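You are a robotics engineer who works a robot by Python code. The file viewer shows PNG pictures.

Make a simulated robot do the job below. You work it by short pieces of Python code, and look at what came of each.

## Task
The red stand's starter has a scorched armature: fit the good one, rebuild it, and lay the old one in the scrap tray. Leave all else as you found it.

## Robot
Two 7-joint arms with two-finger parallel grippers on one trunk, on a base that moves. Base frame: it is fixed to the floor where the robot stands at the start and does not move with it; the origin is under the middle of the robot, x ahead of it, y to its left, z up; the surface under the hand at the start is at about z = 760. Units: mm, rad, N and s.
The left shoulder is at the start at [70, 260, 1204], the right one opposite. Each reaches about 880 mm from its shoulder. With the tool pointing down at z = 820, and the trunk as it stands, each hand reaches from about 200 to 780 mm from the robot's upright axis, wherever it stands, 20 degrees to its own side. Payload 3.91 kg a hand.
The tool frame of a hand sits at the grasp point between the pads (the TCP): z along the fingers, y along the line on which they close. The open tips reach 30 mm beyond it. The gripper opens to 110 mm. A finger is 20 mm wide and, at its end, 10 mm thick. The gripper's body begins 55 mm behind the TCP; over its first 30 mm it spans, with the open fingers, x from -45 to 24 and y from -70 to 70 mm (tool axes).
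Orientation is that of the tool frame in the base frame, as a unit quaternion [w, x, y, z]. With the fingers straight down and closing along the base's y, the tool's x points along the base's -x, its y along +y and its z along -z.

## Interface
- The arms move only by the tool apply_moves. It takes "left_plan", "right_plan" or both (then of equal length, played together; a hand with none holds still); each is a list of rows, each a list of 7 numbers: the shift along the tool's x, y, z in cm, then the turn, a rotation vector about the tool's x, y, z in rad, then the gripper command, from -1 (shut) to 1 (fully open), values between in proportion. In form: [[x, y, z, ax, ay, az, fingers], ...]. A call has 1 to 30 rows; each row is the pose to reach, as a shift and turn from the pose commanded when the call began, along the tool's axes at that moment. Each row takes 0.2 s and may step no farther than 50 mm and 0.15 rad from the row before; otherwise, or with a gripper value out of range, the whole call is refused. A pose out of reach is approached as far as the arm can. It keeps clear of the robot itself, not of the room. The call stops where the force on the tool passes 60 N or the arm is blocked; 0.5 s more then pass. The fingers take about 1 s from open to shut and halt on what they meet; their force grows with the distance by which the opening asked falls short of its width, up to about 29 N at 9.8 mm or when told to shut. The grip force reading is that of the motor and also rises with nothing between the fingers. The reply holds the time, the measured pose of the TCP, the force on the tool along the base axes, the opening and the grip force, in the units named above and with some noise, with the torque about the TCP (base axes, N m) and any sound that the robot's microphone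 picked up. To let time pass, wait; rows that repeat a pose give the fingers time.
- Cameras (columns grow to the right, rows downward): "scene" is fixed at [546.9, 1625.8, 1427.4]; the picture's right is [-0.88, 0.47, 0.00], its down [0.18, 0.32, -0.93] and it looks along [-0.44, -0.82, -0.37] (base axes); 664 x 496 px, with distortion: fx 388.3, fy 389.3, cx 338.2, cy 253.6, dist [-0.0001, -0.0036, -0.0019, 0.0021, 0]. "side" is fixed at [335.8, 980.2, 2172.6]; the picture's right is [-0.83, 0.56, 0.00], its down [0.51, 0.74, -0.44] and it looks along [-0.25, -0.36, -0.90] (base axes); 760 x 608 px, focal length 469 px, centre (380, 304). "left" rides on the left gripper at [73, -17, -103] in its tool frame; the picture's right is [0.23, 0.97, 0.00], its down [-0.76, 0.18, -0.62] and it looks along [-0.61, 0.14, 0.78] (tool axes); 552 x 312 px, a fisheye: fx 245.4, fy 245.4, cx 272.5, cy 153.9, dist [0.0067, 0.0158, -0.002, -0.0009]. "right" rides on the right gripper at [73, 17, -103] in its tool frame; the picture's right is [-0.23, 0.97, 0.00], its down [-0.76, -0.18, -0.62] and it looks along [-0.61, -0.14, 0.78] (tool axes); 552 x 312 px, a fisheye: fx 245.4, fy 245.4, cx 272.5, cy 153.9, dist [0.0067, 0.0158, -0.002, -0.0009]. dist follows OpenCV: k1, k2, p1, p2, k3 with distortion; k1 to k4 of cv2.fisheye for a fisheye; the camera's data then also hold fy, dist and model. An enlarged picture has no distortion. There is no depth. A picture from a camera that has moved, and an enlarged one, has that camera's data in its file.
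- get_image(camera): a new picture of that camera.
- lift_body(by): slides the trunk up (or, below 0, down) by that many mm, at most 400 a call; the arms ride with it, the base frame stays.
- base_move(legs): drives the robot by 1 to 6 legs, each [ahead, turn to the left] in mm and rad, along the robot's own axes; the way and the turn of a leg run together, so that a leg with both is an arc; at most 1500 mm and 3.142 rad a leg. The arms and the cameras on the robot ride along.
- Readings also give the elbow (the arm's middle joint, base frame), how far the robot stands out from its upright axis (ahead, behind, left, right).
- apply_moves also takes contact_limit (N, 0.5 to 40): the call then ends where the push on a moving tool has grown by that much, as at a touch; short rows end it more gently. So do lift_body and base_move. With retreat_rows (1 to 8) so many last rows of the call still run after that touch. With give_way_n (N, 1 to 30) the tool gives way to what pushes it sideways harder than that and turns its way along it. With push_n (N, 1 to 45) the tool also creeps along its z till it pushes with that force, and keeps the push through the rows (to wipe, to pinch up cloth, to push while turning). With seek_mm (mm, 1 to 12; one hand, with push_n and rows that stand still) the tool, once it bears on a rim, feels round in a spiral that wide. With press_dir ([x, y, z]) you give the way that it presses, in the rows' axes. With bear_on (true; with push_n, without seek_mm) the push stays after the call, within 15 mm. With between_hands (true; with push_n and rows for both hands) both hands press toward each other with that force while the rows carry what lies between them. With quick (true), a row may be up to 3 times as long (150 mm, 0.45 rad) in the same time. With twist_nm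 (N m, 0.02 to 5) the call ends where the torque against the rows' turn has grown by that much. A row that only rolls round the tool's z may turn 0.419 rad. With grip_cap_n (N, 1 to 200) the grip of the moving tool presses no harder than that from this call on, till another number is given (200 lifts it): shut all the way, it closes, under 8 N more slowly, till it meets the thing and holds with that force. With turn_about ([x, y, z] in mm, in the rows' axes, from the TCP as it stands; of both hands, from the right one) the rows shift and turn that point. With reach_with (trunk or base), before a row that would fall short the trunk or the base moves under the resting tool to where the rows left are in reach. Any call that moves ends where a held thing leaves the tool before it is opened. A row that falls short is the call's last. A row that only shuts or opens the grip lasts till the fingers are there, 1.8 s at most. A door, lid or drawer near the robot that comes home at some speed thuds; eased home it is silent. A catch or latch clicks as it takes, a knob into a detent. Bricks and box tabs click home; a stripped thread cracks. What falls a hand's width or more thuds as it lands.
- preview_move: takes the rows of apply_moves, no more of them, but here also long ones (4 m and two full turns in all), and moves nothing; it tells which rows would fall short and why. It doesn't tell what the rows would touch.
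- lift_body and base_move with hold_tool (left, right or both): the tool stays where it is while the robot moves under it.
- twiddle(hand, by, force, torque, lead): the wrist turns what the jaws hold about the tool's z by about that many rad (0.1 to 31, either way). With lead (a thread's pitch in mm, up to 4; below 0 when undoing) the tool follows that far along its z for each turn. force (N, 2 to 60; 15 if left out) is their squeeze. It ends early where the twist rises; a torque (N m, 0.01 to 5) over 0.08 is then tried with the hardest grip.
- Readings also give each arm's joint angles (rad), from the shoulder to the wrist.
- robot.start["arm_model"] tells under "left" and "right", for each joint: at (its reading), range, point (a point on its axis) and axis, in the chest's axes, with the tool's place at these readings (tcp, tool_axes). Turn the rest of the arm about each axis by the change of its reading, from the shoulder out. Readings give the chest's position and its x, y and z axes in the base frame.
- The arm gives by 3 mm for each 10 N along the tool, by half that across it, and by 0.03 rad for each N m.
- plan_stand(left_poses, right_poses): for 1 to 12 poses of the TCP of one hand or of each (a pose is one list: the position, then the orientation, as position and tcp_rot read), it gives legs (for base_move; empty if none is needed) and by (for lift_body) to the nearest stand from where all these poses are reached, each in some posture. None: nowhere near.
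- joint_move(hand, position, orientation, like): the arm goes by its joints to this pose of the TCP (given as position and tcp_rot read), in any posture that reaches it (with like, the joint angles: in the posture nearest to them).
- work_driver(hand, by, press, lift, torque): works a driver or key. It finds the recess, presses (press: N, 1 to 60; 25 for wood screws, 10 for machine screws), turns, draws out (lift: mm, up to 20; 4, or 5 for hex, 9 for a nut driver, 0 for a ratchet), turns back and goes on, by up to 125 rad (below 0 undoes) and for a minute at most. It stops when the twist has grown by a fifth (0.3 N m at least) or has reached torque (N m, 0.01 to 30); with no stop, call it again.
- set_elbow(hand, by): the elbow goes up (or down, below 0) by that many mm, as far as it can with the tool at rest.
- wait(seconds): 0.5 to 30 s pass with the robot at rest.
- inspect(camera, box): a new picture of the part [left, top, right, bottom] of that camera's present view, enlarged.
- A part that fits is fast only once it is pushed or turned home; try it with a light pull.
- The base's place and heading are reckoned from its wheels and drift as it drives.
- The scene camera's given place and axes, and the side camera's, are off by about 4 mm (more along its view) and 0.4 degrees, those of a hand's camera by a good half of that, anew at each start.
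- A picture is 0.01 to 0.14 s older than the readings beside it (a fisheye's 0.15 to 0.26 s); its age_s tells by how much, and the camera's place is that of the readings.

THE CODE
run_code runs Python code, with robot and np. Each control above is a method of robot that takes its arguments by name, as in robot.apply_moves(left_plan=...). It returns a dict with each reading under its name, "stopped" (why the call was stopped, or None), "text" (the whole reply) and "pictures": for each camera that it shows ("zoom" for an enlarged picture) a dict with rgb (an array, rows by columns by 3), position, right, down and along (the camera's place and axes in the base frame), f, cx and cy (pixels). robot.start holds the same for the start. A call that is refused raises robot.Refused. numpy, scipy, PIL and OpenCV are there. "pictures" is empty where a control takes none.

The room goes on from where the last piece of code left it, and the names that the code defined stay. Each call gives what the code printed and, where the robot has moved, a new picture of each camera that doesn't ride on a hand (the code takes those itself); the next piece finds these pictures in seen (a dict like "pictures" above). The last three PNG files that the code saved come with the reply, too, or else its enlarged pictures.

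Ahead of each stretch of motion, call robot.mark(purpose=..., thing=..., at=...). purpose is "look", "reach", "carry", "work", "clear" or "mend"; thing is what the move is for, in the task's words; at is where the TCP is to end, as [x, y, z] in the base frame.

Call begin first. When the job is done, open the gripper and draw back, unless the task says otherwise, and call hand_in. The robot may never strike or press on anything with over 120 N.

Request:
begin()

```text
The code runs in /workdir/runs/start0.
time: 0.0
left_position: [526.4, 24.2, 1199.9]
left_tcp_rot: [0.0, 0.0, 1.0, 0.0]
left_ft_force: [0.2, 0.7, 0.3]
left_ft_torque: [-0.01, -0.04, 0.0]
left_grip_width: 110.0
left_gripper_force: 0.0
left_joint angles: [2.543, -0.134, -2.426, 1.47, -0.606, 1.044, -3.007]
left_elbow: [297.4, 189.9, 1497.6]
right_position: [425.5, -444.9, 1279.9]
right_tcp_rot: [0.0, 0.001, 1.0, 0.0]
right_ft_force: [0.1, 0.1, -0.3]
right_ft_torque: [0.01, -0.02, 0.0]
right_grip_width: 110.0
right_gripper_force: 0.1
right_joint angles: [-0.23, 2.56, 0.384, 1.667, -1.419, 0.941, 2.07]
right_elbow: [172.6, -454.4, 1511.4]
trunk travel left (down, up): [-714.0, 226.0]
robot x, y, heading: [-0.7, 0.3, 0.002]
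stands out: [573.0, 284.0, 324.0, 538.0]
chest position: [0.5, 0.7, 1204.8]
chest axes: [[1.0, 0.0, -0.0001], [0.0, 1.0, 0.0002], [0.0001, -0.0002, 1.0]]
at 0 s; pictures: scene, side
```

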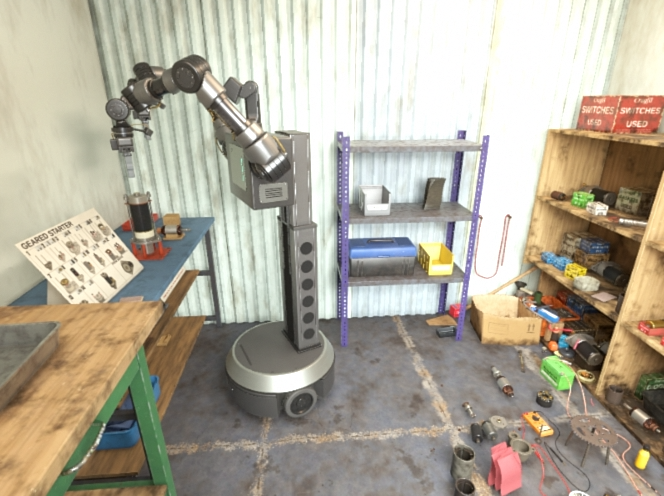

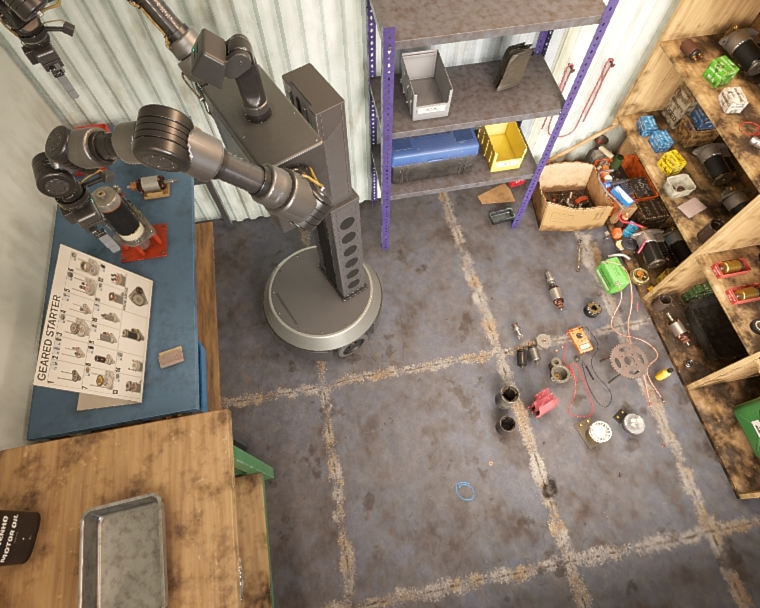

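```python
from PIL import Image
import cv2
def save(p,name,scale=1):
    im=Image.fromarray(p['rgb'])
    if scale!=1: im=im.resize((int(im.width*scale),int(im.height*scale)),Image.LANCZOS)
    im.save(name)
print(robot.start.keys())
r=robot.get_image(camera='left'); L0=r['pictures']['left']; save(L0,'l.png',2)
r=robot.get_image(camera='right'); R0=r['pictures']['right']; save(R0,'r.png',2)
print({k:v for k,v in L0.items() if k!='rgb'})
r=robot.inspect(camera='side',box=[40,110,220,280]); Z=r['pictures']['zoom']; save(Z,'z.png')
print({k:v for k,v in Z.items() if k!='rgb'}, Z['rgb'].shape)
print(r['text'])
```

```text
dict_keys(['stopped', 'text', 'time', 'left_position', 'left_tcp_rot', 'left_ft_force', 'left_ft_torque', 'left_grip_width', 'left_gripper_force', 'left_joint angles', 'left_elbow', 'right_position', 'right_tcp_rot', 'right_ft_force', 'right_ft_torque', 'right_grip_width', 'right_gripper_force', 'right_joint angles', 'right_elbow', 'trunk travel left (down, up)', 'robot x, y, heading', 'stands out', 'chest position', 'chest axes', 'pictures', 'arm_model'])
{'position': array([ 452.9,    8.4, 1303.4]), 'right': array([-0.2277,  0.9738, -0.002 ]), 'down': array([0.7613, 0.1793, 0.6231]), 'along': array([ 0.6071,  0.1404, -0.7821]), 'f': 245.4, 'cx': 272.5, 'cy': 153.9, 'fy': 245.4, 'dist': array([ 0.0067,  0.0158, -0.002 , -0.0009]), 'model': 'fisheye', 'age_s': 0.211}
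{'position': array([ 335.8,  980.2, 2172.6]), 'right': array([-0.8267,  0.5627,  0.    ]), 'down': array([ 0.5065,  0.7441, -0.4356]), 'along': array([-0.2451, -0.3601, -0.9001]), 'f': 1678.8, 'cx': 1274.1, 'cy': 693.8, 'age_s': 0.024} (608, 760, 3)
3.58 times; it has an f, cx and cy of its own
at 0 s; pictures: l.png, r.png, z.png
```

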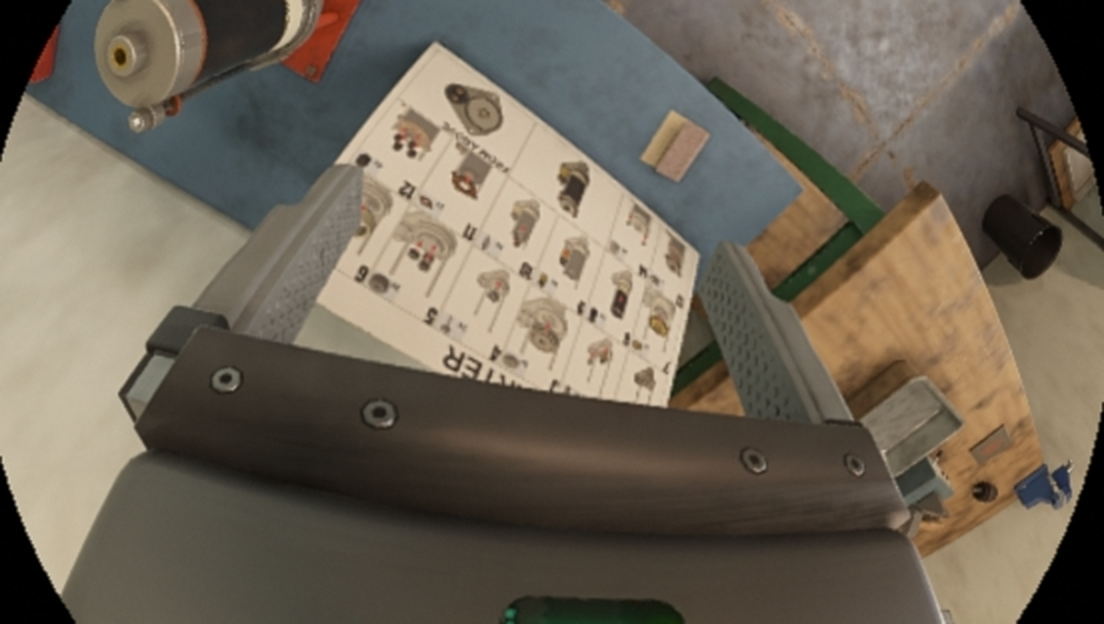

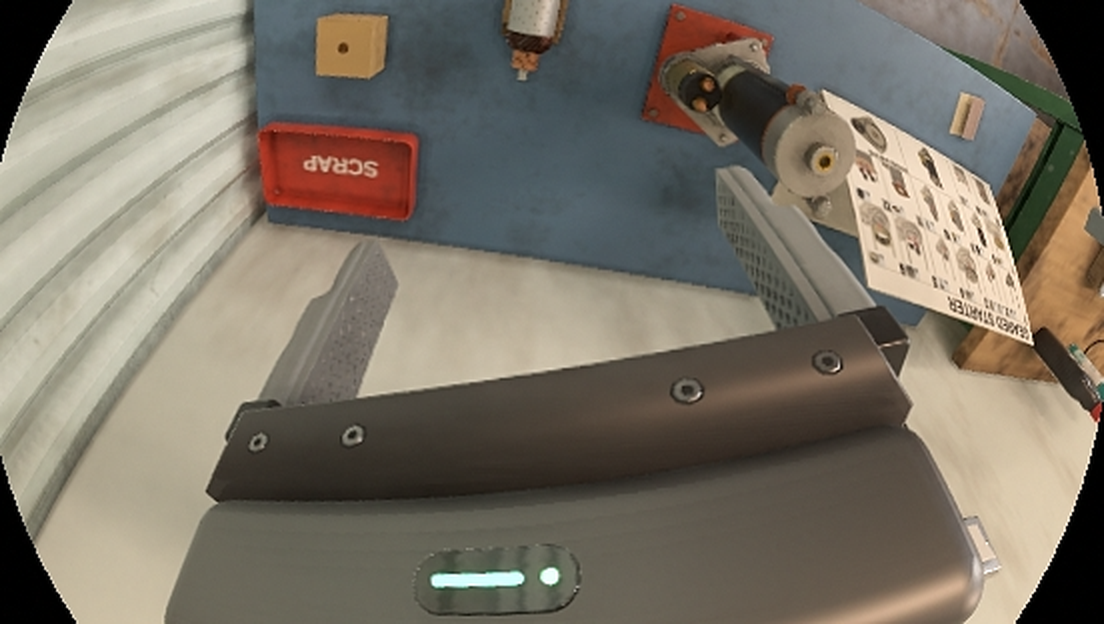

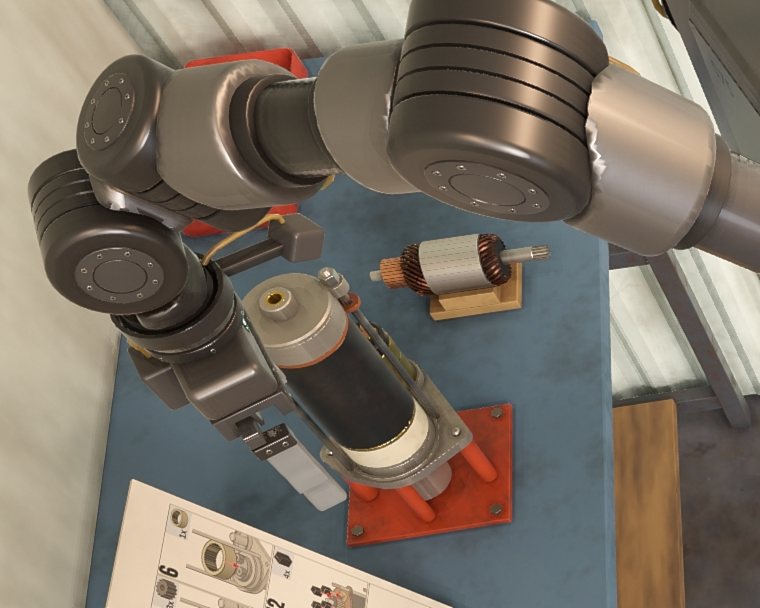

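```python
r=robot.inspect(camera='side',box=[25,235,165,415]); Z=r['pictures']['zoom']; 
Image.fromarray(Z['rgb']).rotate(-90,expand=True).resize((1216,1520),Image.LANCZOS).save('z1.png'); print(Z['rgb'].shape, r['text'])
r=robot.inspect(camera='scene',box=[10,200,150,310]); Z=r['pictures']['zoom']; save(Z,'z2.png',2)
r=robot.inspect(camera='scene',box=[100,180,210,275]); Z=r['pictures']['zoom']; save(Z,'z3.png',2)
```

```text
(608, 760, 3) 3.38 times; it has an f, cx and cy of its own
at 0 s; pictures: z1.png, z2.png, z3.png
```

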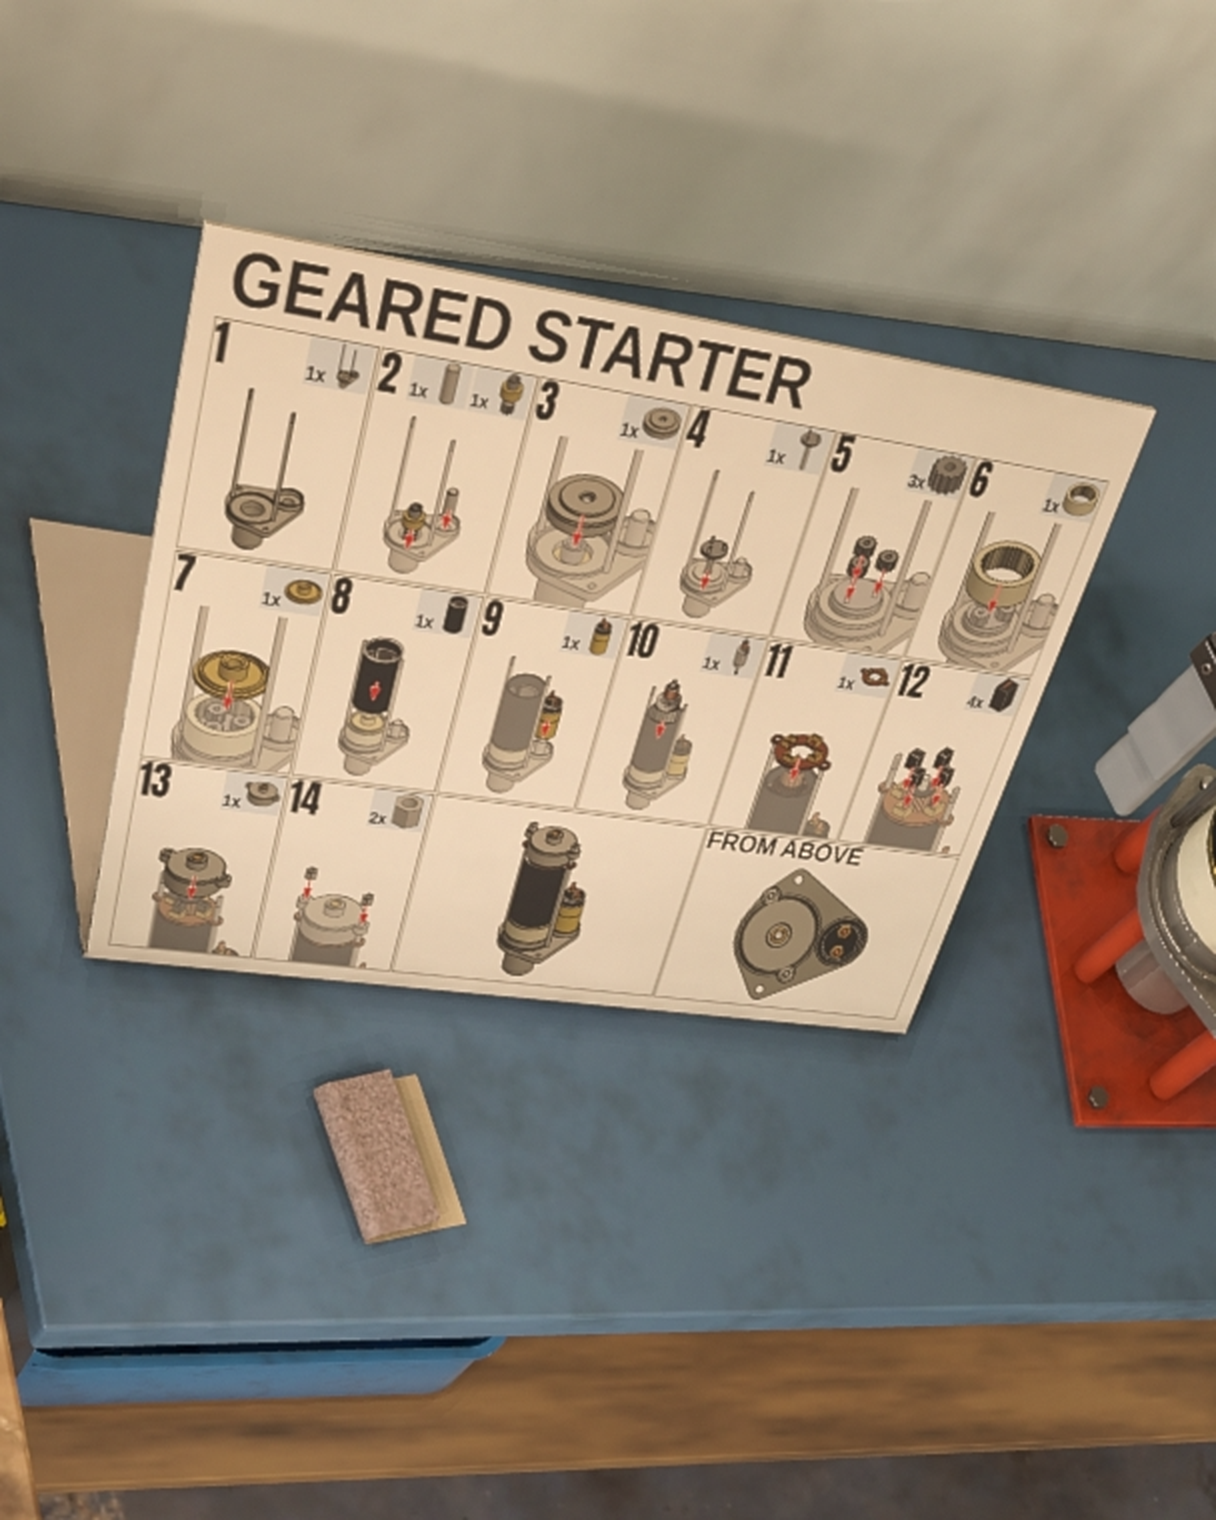

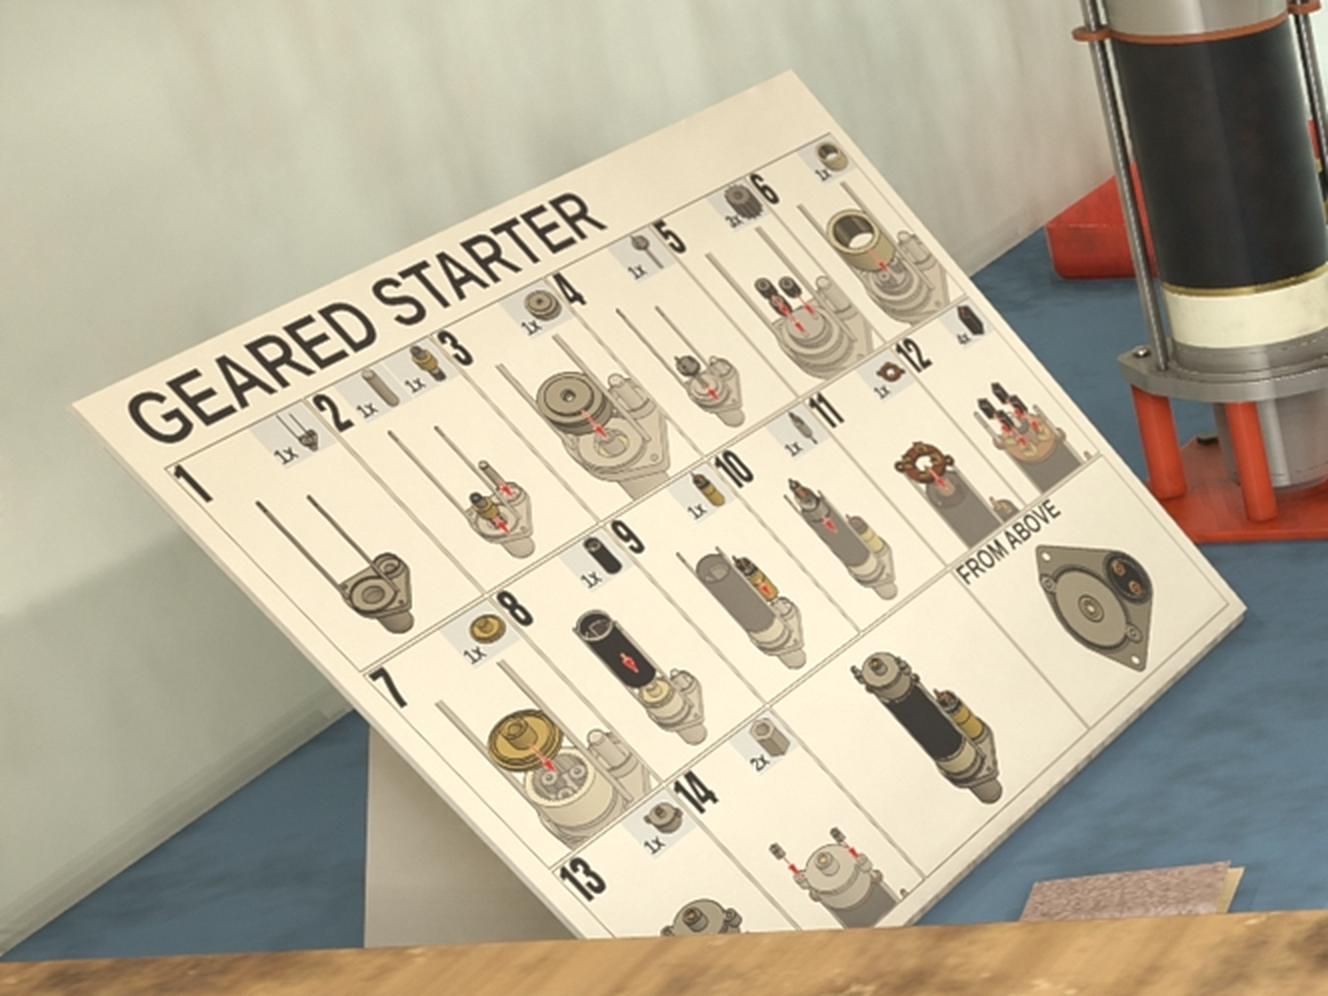

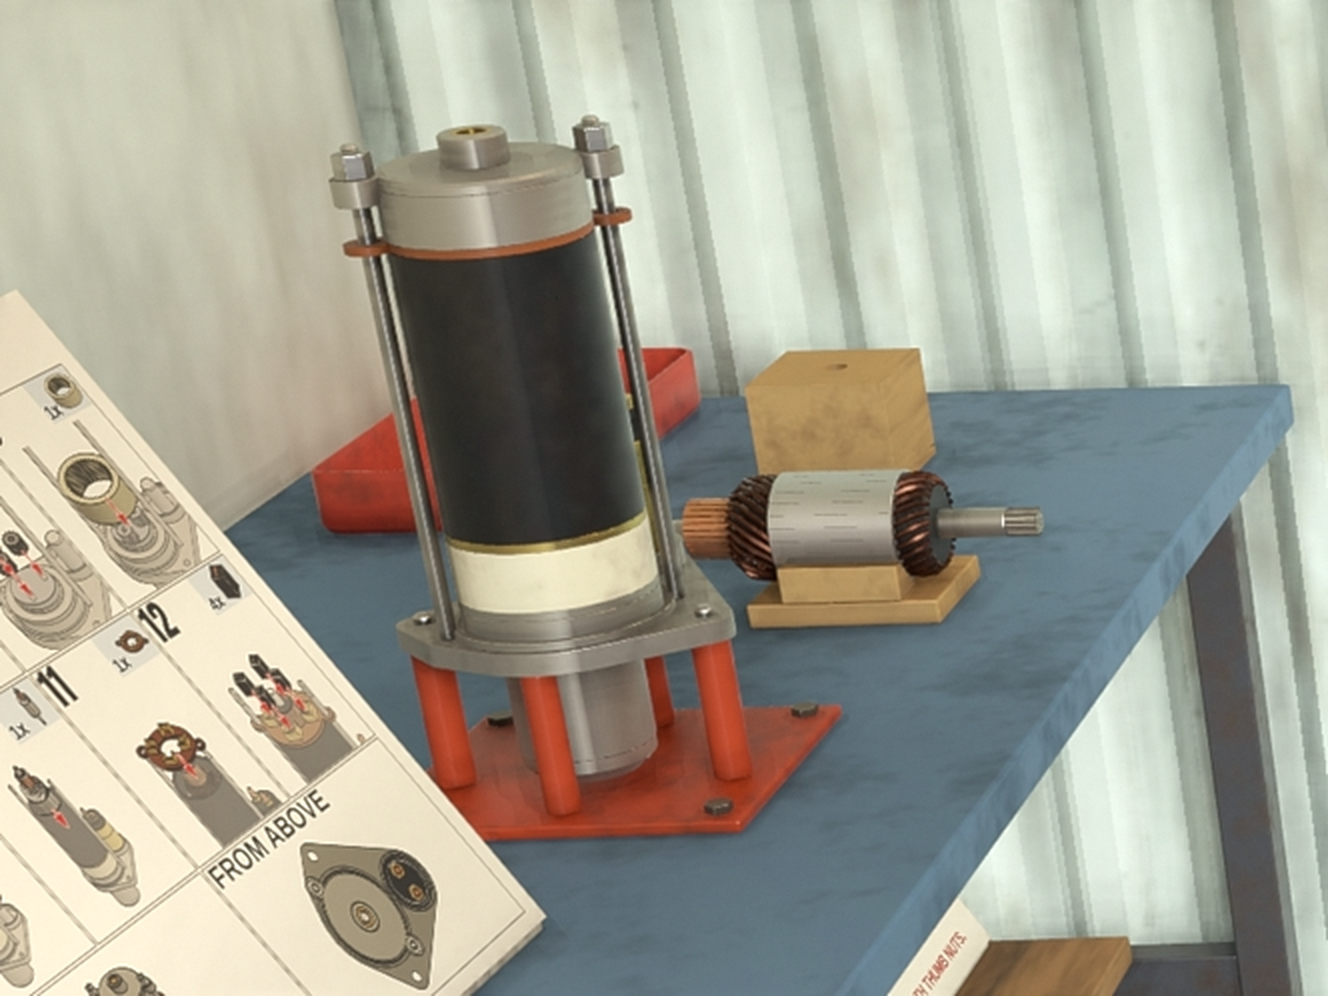

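```python
r=robot.inspect(camera='scene',box=[145,255,205,315]); Z=r['pictures']['zoom']; save(Z,'z1.png',2); print(r['text'])
r=robot.inspect(camera='side',box=[80,240,160,330]); Z=r['pictures']['zoom']; 
Image.fromarray(Z['rgb']).rotate(-90,expand=True).resize((1216,1520),Image.LANCZOS).save('z2.png'); print(Z['rgb'].shape, r['text'])
r=robot.inspect(camera='side',box=[85,330,160,410]); Z=r['pictures']['zoom']; 
Image.fromarray(Z['rgb']).rotate(-90,expand=True).resize((1216,1520),Image.LANCZOS).save('z3.png'); print(Z['rgb'].shape, r['text'])
```

```text
8.28 times; it has an f, cx and cy of its own
(608, 760, 3) 6.76 times; it has an f, cx and cy of its own
(608, 760, 3) 7.60 times; it has an f, cx and cy of its own
at 0 s; pictures: z1.png, z2.png, z3.png
```

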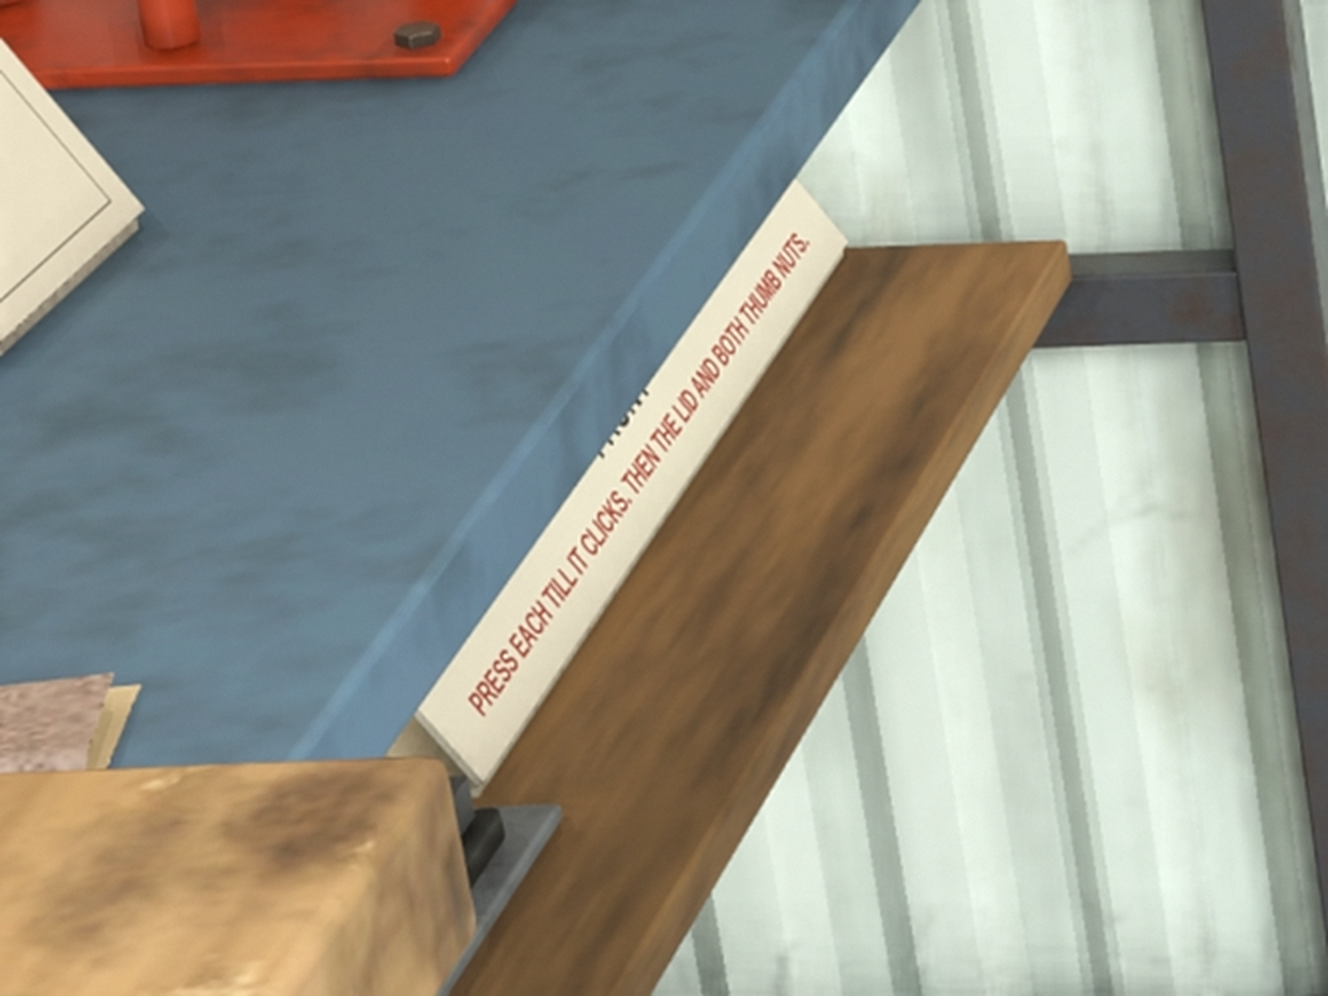

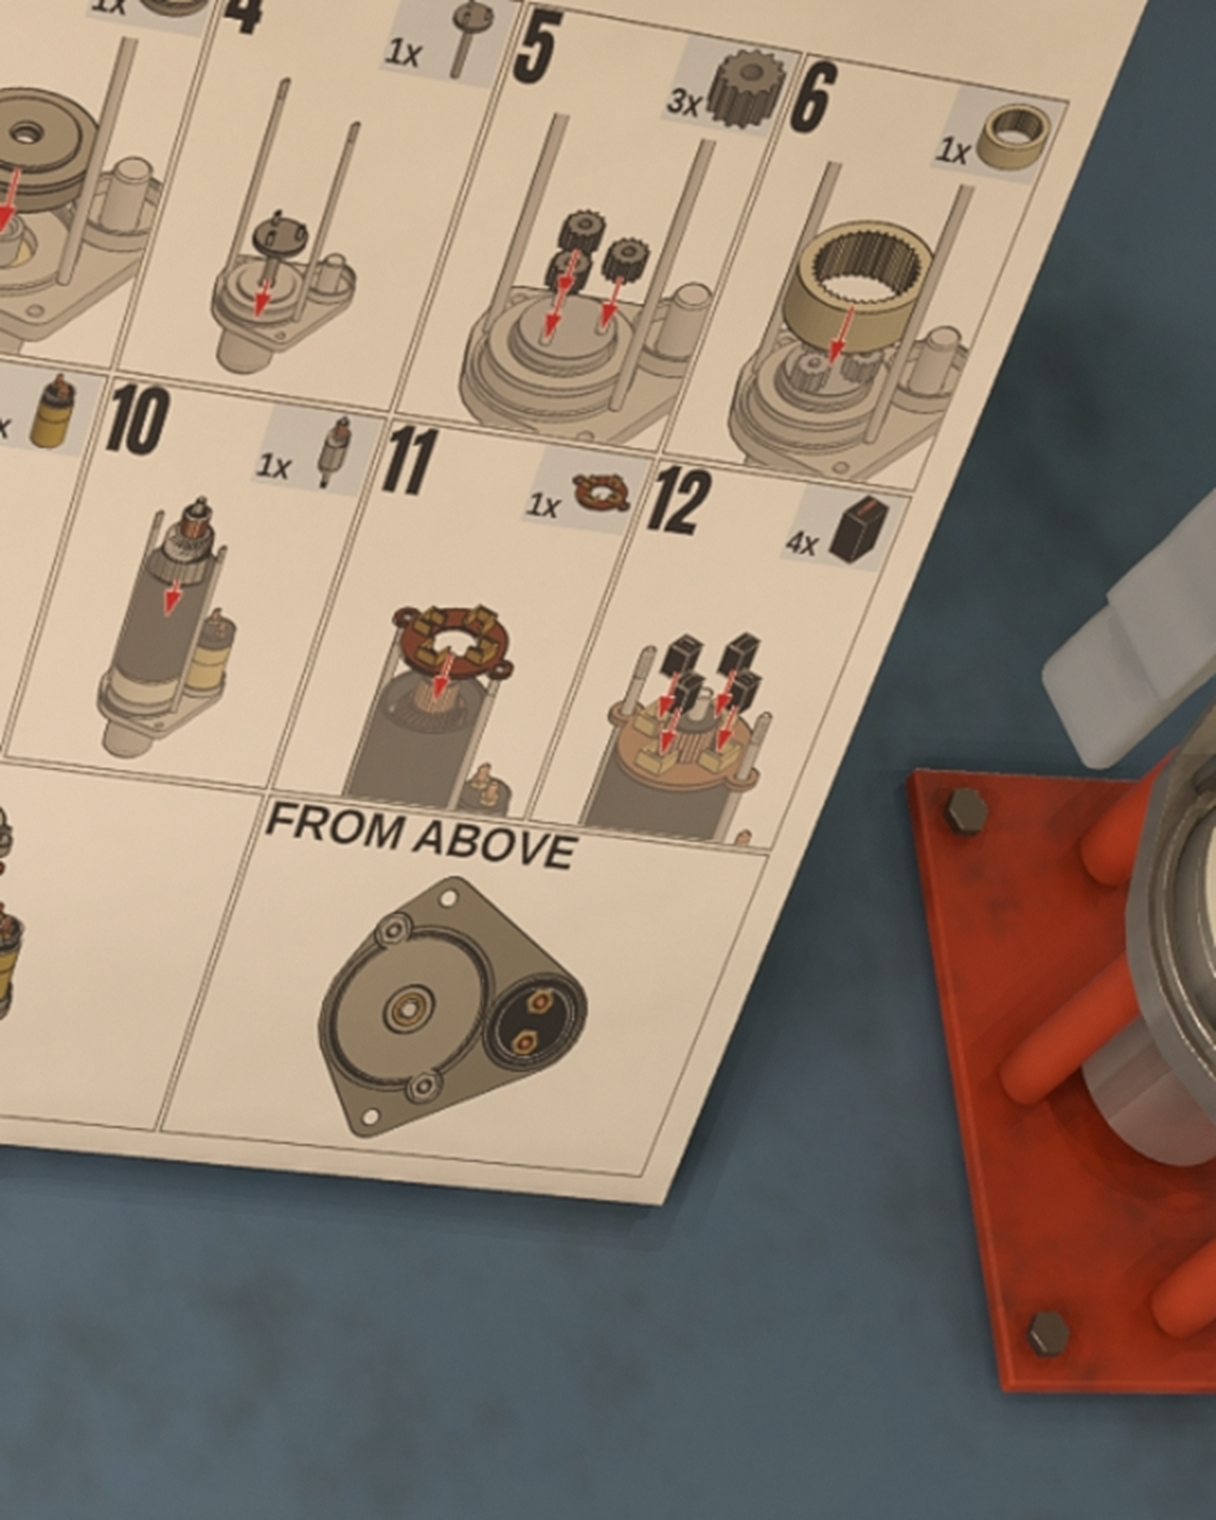

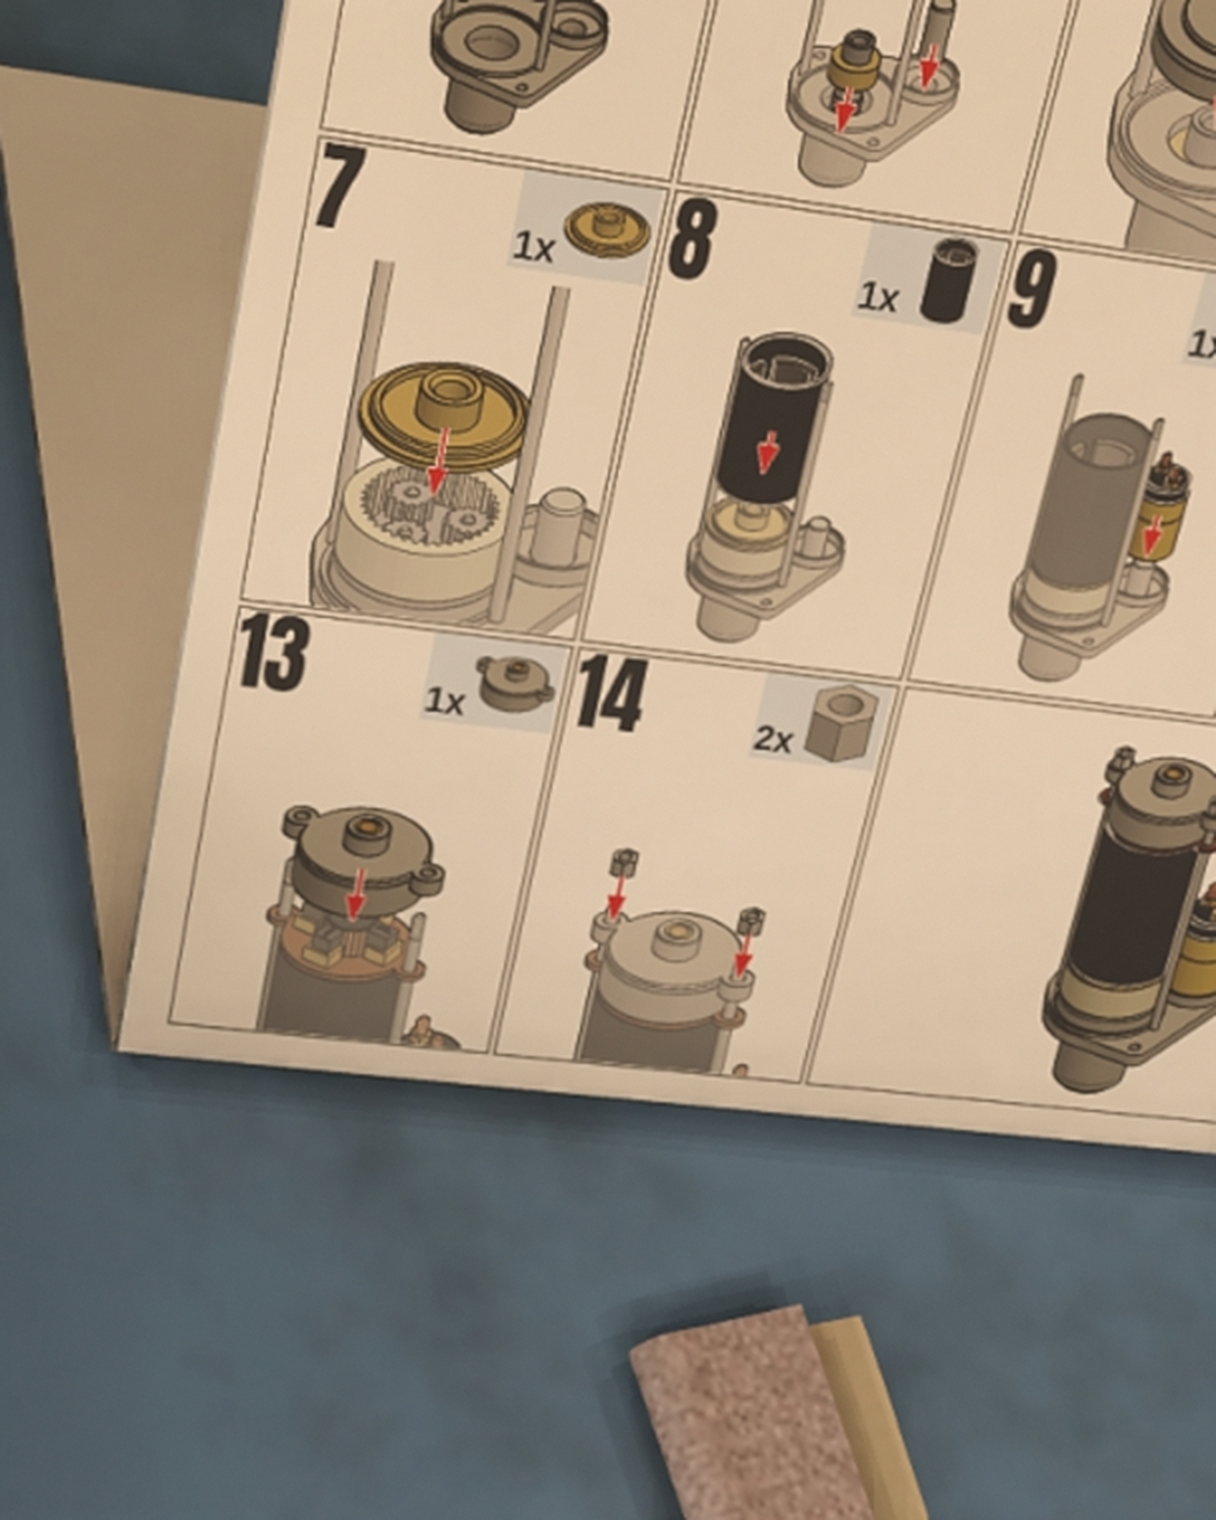

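```python
import pickle
from scipy.spatial.transform import Rotation as Rot
PICS={}
def zoom(cam,box,name,scale=1.5):
    r=robot.inspect(camera=cam,box=box); Z=r['pictures']['zoom']; PICS[name]=Z; save(Z,name+'.png',scale); return Z
def ray(p,u,v):
    x=(u-p['cx'])/p['f']; y=(v-p['cy'])/p.get('fy',p['f'])
    if p.get('model')=='fisheye':
        q=cv2.fisheye.undistortPoints(np.array([[[x,y]]],float),np.eye(3),np.array(p['dist'],float))[0,0]; x,y=q
    elif 'dist' in p and p['dist'] is not None:
        q=cv2.undistortPoints(np.array([[[x,y]]],float),np.eye(3),np.array(p['dist'],float))[0,0]; x,y=q
    d=np.array(p['along'])+x*np.array(p['right'])+y*np.array(p['down'])
    return np.array(p['position'],float), d/np.linalg.norm(d)
def proj(p,P):
    P=np.atleast_2d(np.array(P,float))-np.array(p['position'])
    c=np.stack([P@np.array(p['right']),P@np.array(p['down']),P@np.array(p['along'])],1)
    x=c[:,:2]/c[:,2:]
    if p.get('model')=='fisheye':
        r=np.linalg.norm(c[:,:2],axis=1); th=np.arctan2(r,c[:,2]); k=p['dist']
        td=th*(1+k[0]*th**2+k[1]*th**4+k[2]*th**6+k[3]*th**8); x=c[:,:2]*(td/np.maximum(r,1e-9))[:,None]
    elif 'dist' in p and p['dist'] is not None:
        x=cv2.projectPoints(c,np.zeros(3),np.zeros(3),np.eye(3),np.array(p['dist'],float))[0][:,0]
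    return np.stack([x[:,0]*p['f']+p['cx'],x[:,1]*p.get('fy',p['f'])+p['cy']],1)
def onz(p,u,v,z):
    o,d=ray(p,u,v); return o+d*(z-o[2])/d[2]
def tri(obs):
    A=np.zeros((3,3)); b=np.zeros(3); rs=[]
    for p,u,v in obs:
        o,d=ray(p,u,v); M=np.eye(3)-np.outer(d,d); A+=M; b+=M@o; rs.append((o,d))
    X=np.linalg.solve(A,b)
    return X,[round(float(np.linalg.norm(np.cross(X-o,d))),2) for o,d in rs]
np.set_printoptions(precision=2,suppress=True)
a=zoom('scene',[118,182,162,215],'a',2)
b=zoom('left',[35,0,125,75],'b',2)
c=zoom('right',[365,30,445,120],'c',2)
for k in 'abc': print({kk:v for kk,v in PICS[k].items() if kk!='rgb'},PICS[k]['rgb'].shape)
```

```text
{'position': array([ 546.9, 1625.8, 1427.4]), 'right': array([-0.88,  0.47,  0.  ]), 'down': array([ 0.18,  0.32, -0.93]), 'along': array([-0.44, -0.82, -0.37]), 'f': 5814.7, 'cx': 3309.9, 'cy': 1070.5, 'age_s': 0.031} (498, 664, 3)
{'position': array([ 452.9,    8.4, 1303.4]), 'right': array([-0.23,  0.97, -0.  ]), 'down': array([0.76, 0.18, 0.62]), 'along': array([ 0.61,  0.14, -0.78]), 'f': 312.8, 'cx': 670.5, 'cy': 670.5, 'age_s': 0.211} (552, 552, 3)
{'position': array([ 352.7, -428.3, 1383.2]), 'right': array([ 0.23,  0.97, -0.  ]), 'down': array([ 0.76, -0.18,  0.62]), 'along': array([ 0.61, -0.14, -0.78]), 'f': 1029.6, 'cx': -409.9, 'cy': 696.2, 'age_s': 0.167} (552, 552, 3)
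at 0 s; pictures: a.png, b.png, c.png
```

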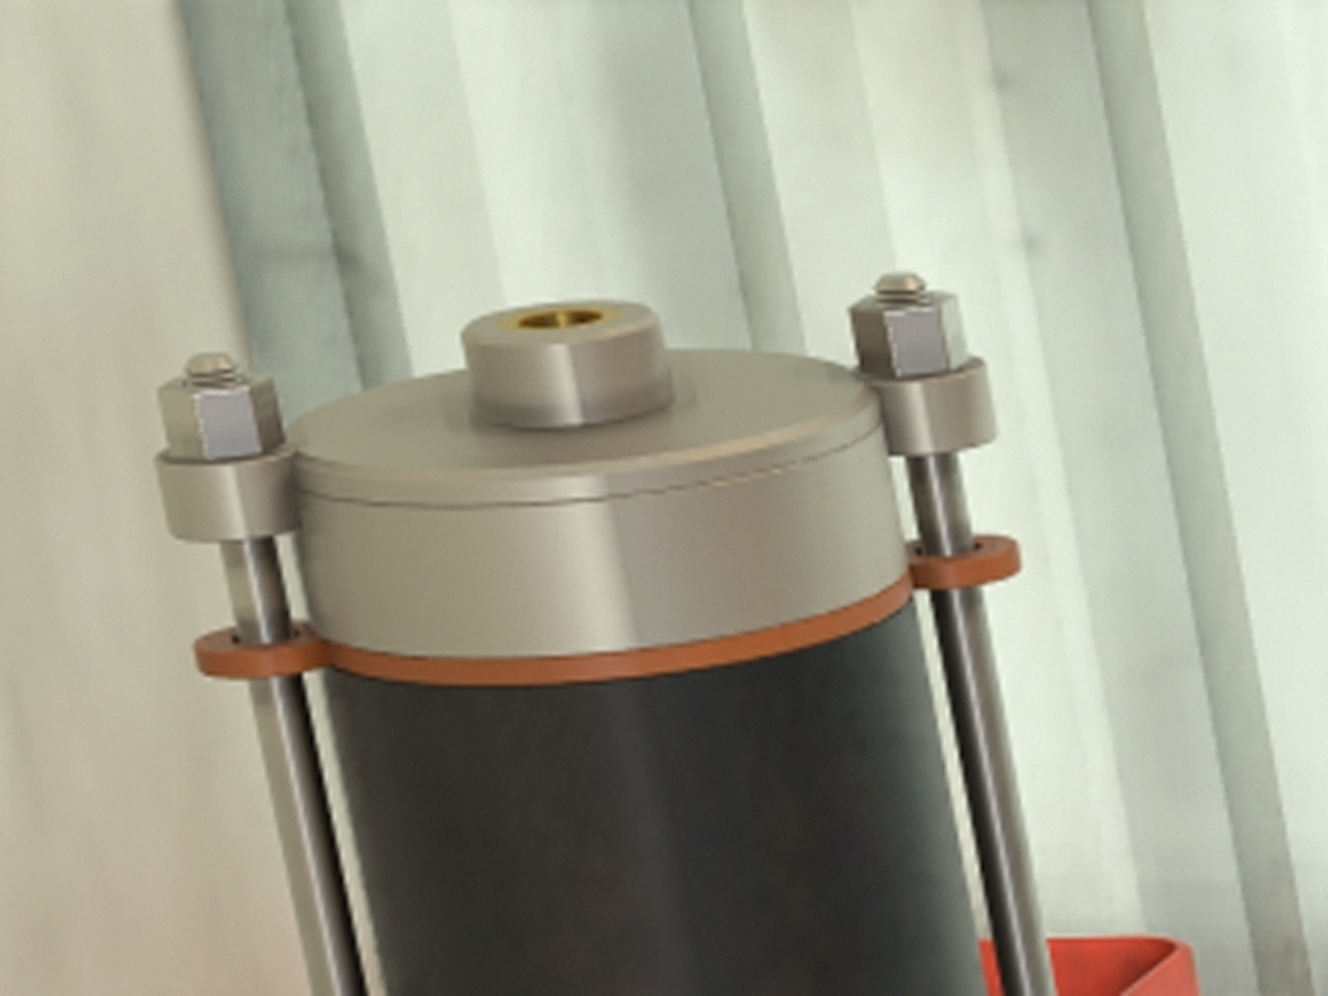

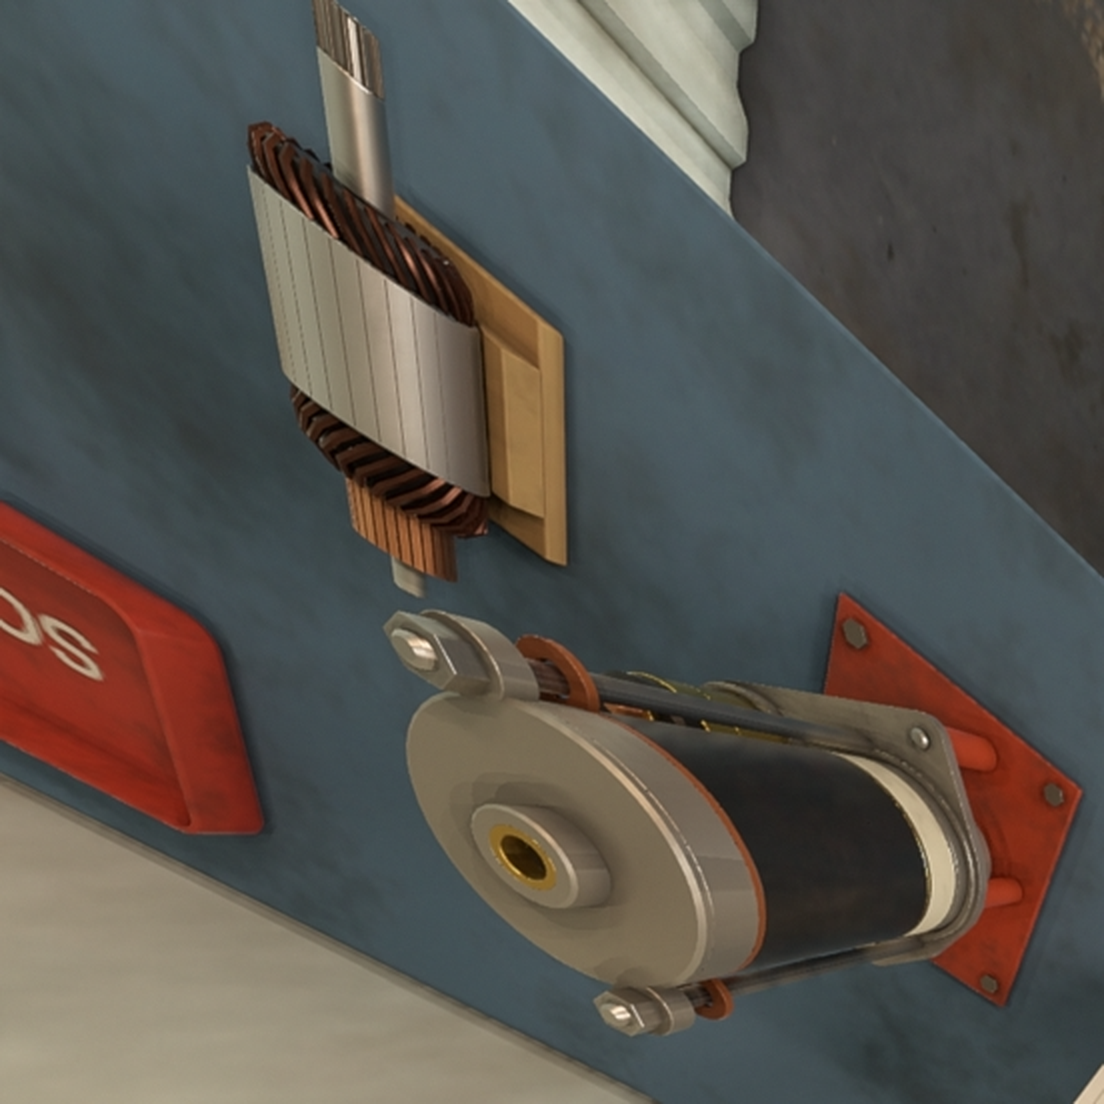

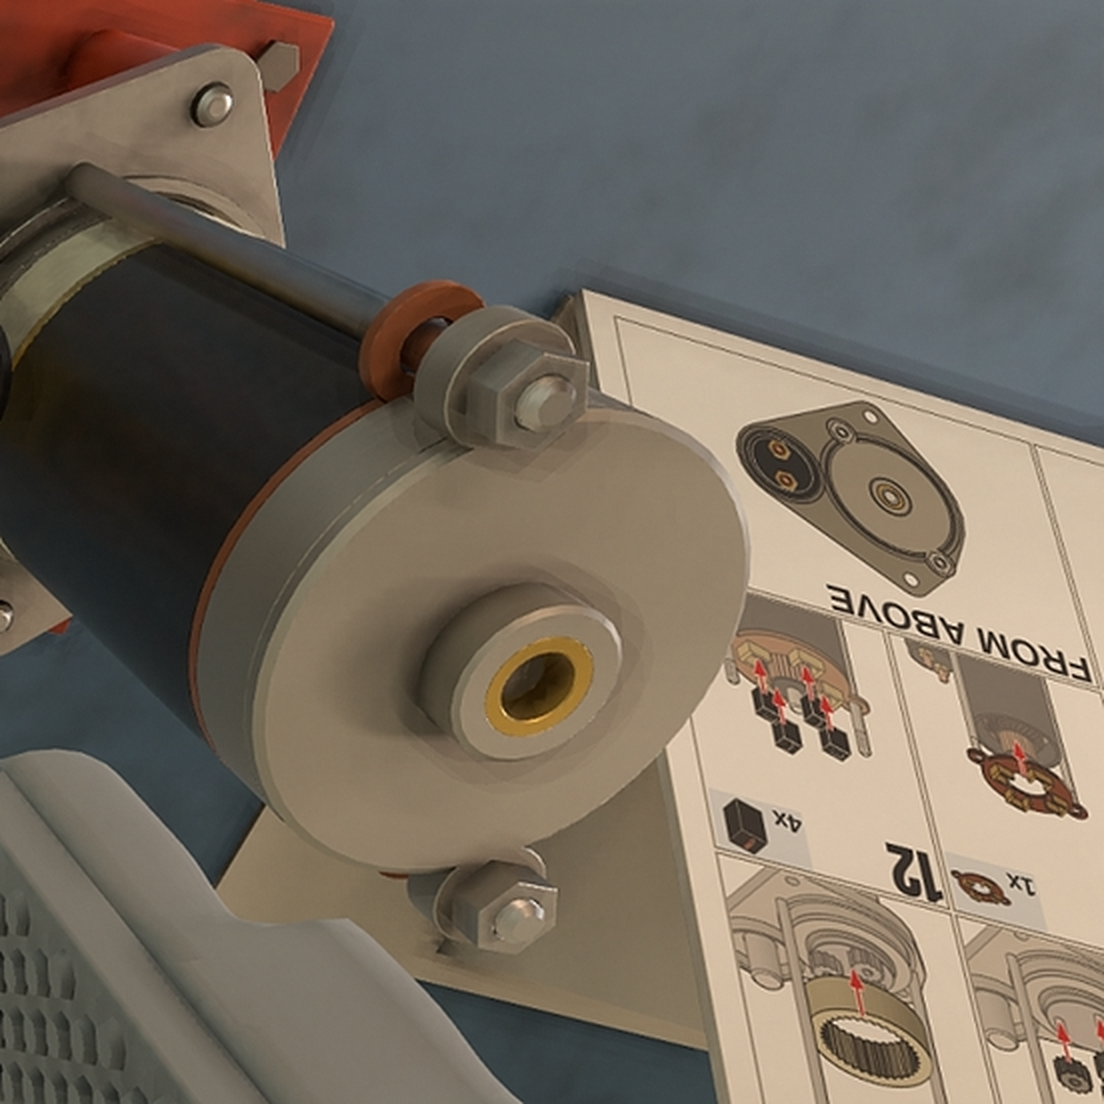

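```python
def S(name,U,V,s=2): return (PICS[name],(U+.5)/s-.5,(V+.5)/s-.5)
for nm,o in dict(boss=[S('a',560,318),S('b',522,857),S('c',540,686)],near=[S('a',899,277),S('b',410,648),S('c',549,404)],far=[S('a',210,358),S('b',615,1015),S('c',522,922)]).items():
    print(nm,tri(o),tri(o[1:]))
print('bolt front-left',tri([S('b',1053,795),S('c',283,65)]))
d=zoom('side',[80,160,180,265],'d',2)
e=zoom('right',[140,0,300,120],'e',2)
f=zoom('right',[225,0,305,50],'f',2)
```

```text
boss (array([ 520.8 , -243.17, 1053.12]), [8.77, 5.38, 3.87]) (array([ 515.64, -243.04, 1054.58]), [0.47, 0.47])
near (array([ 475.87, -248.4 , 1053.23]), [8.84, 5.56, 3.38]) (array([ 471.21, -248.35, 1053.6 ]), [0.97, 0.97])
far (array([ 565.85, -238.02, 1051.78]), [8.95, 4.85, 4.58]) (array([ 560.51, -237.75, 1052.45]), [0.07, 0.07])
bolt front-left (array([ 472.68, -176.03,  778.85]), [1.18, 1.18])
at 0 s; pictures: d.png, e.png, f.png
```

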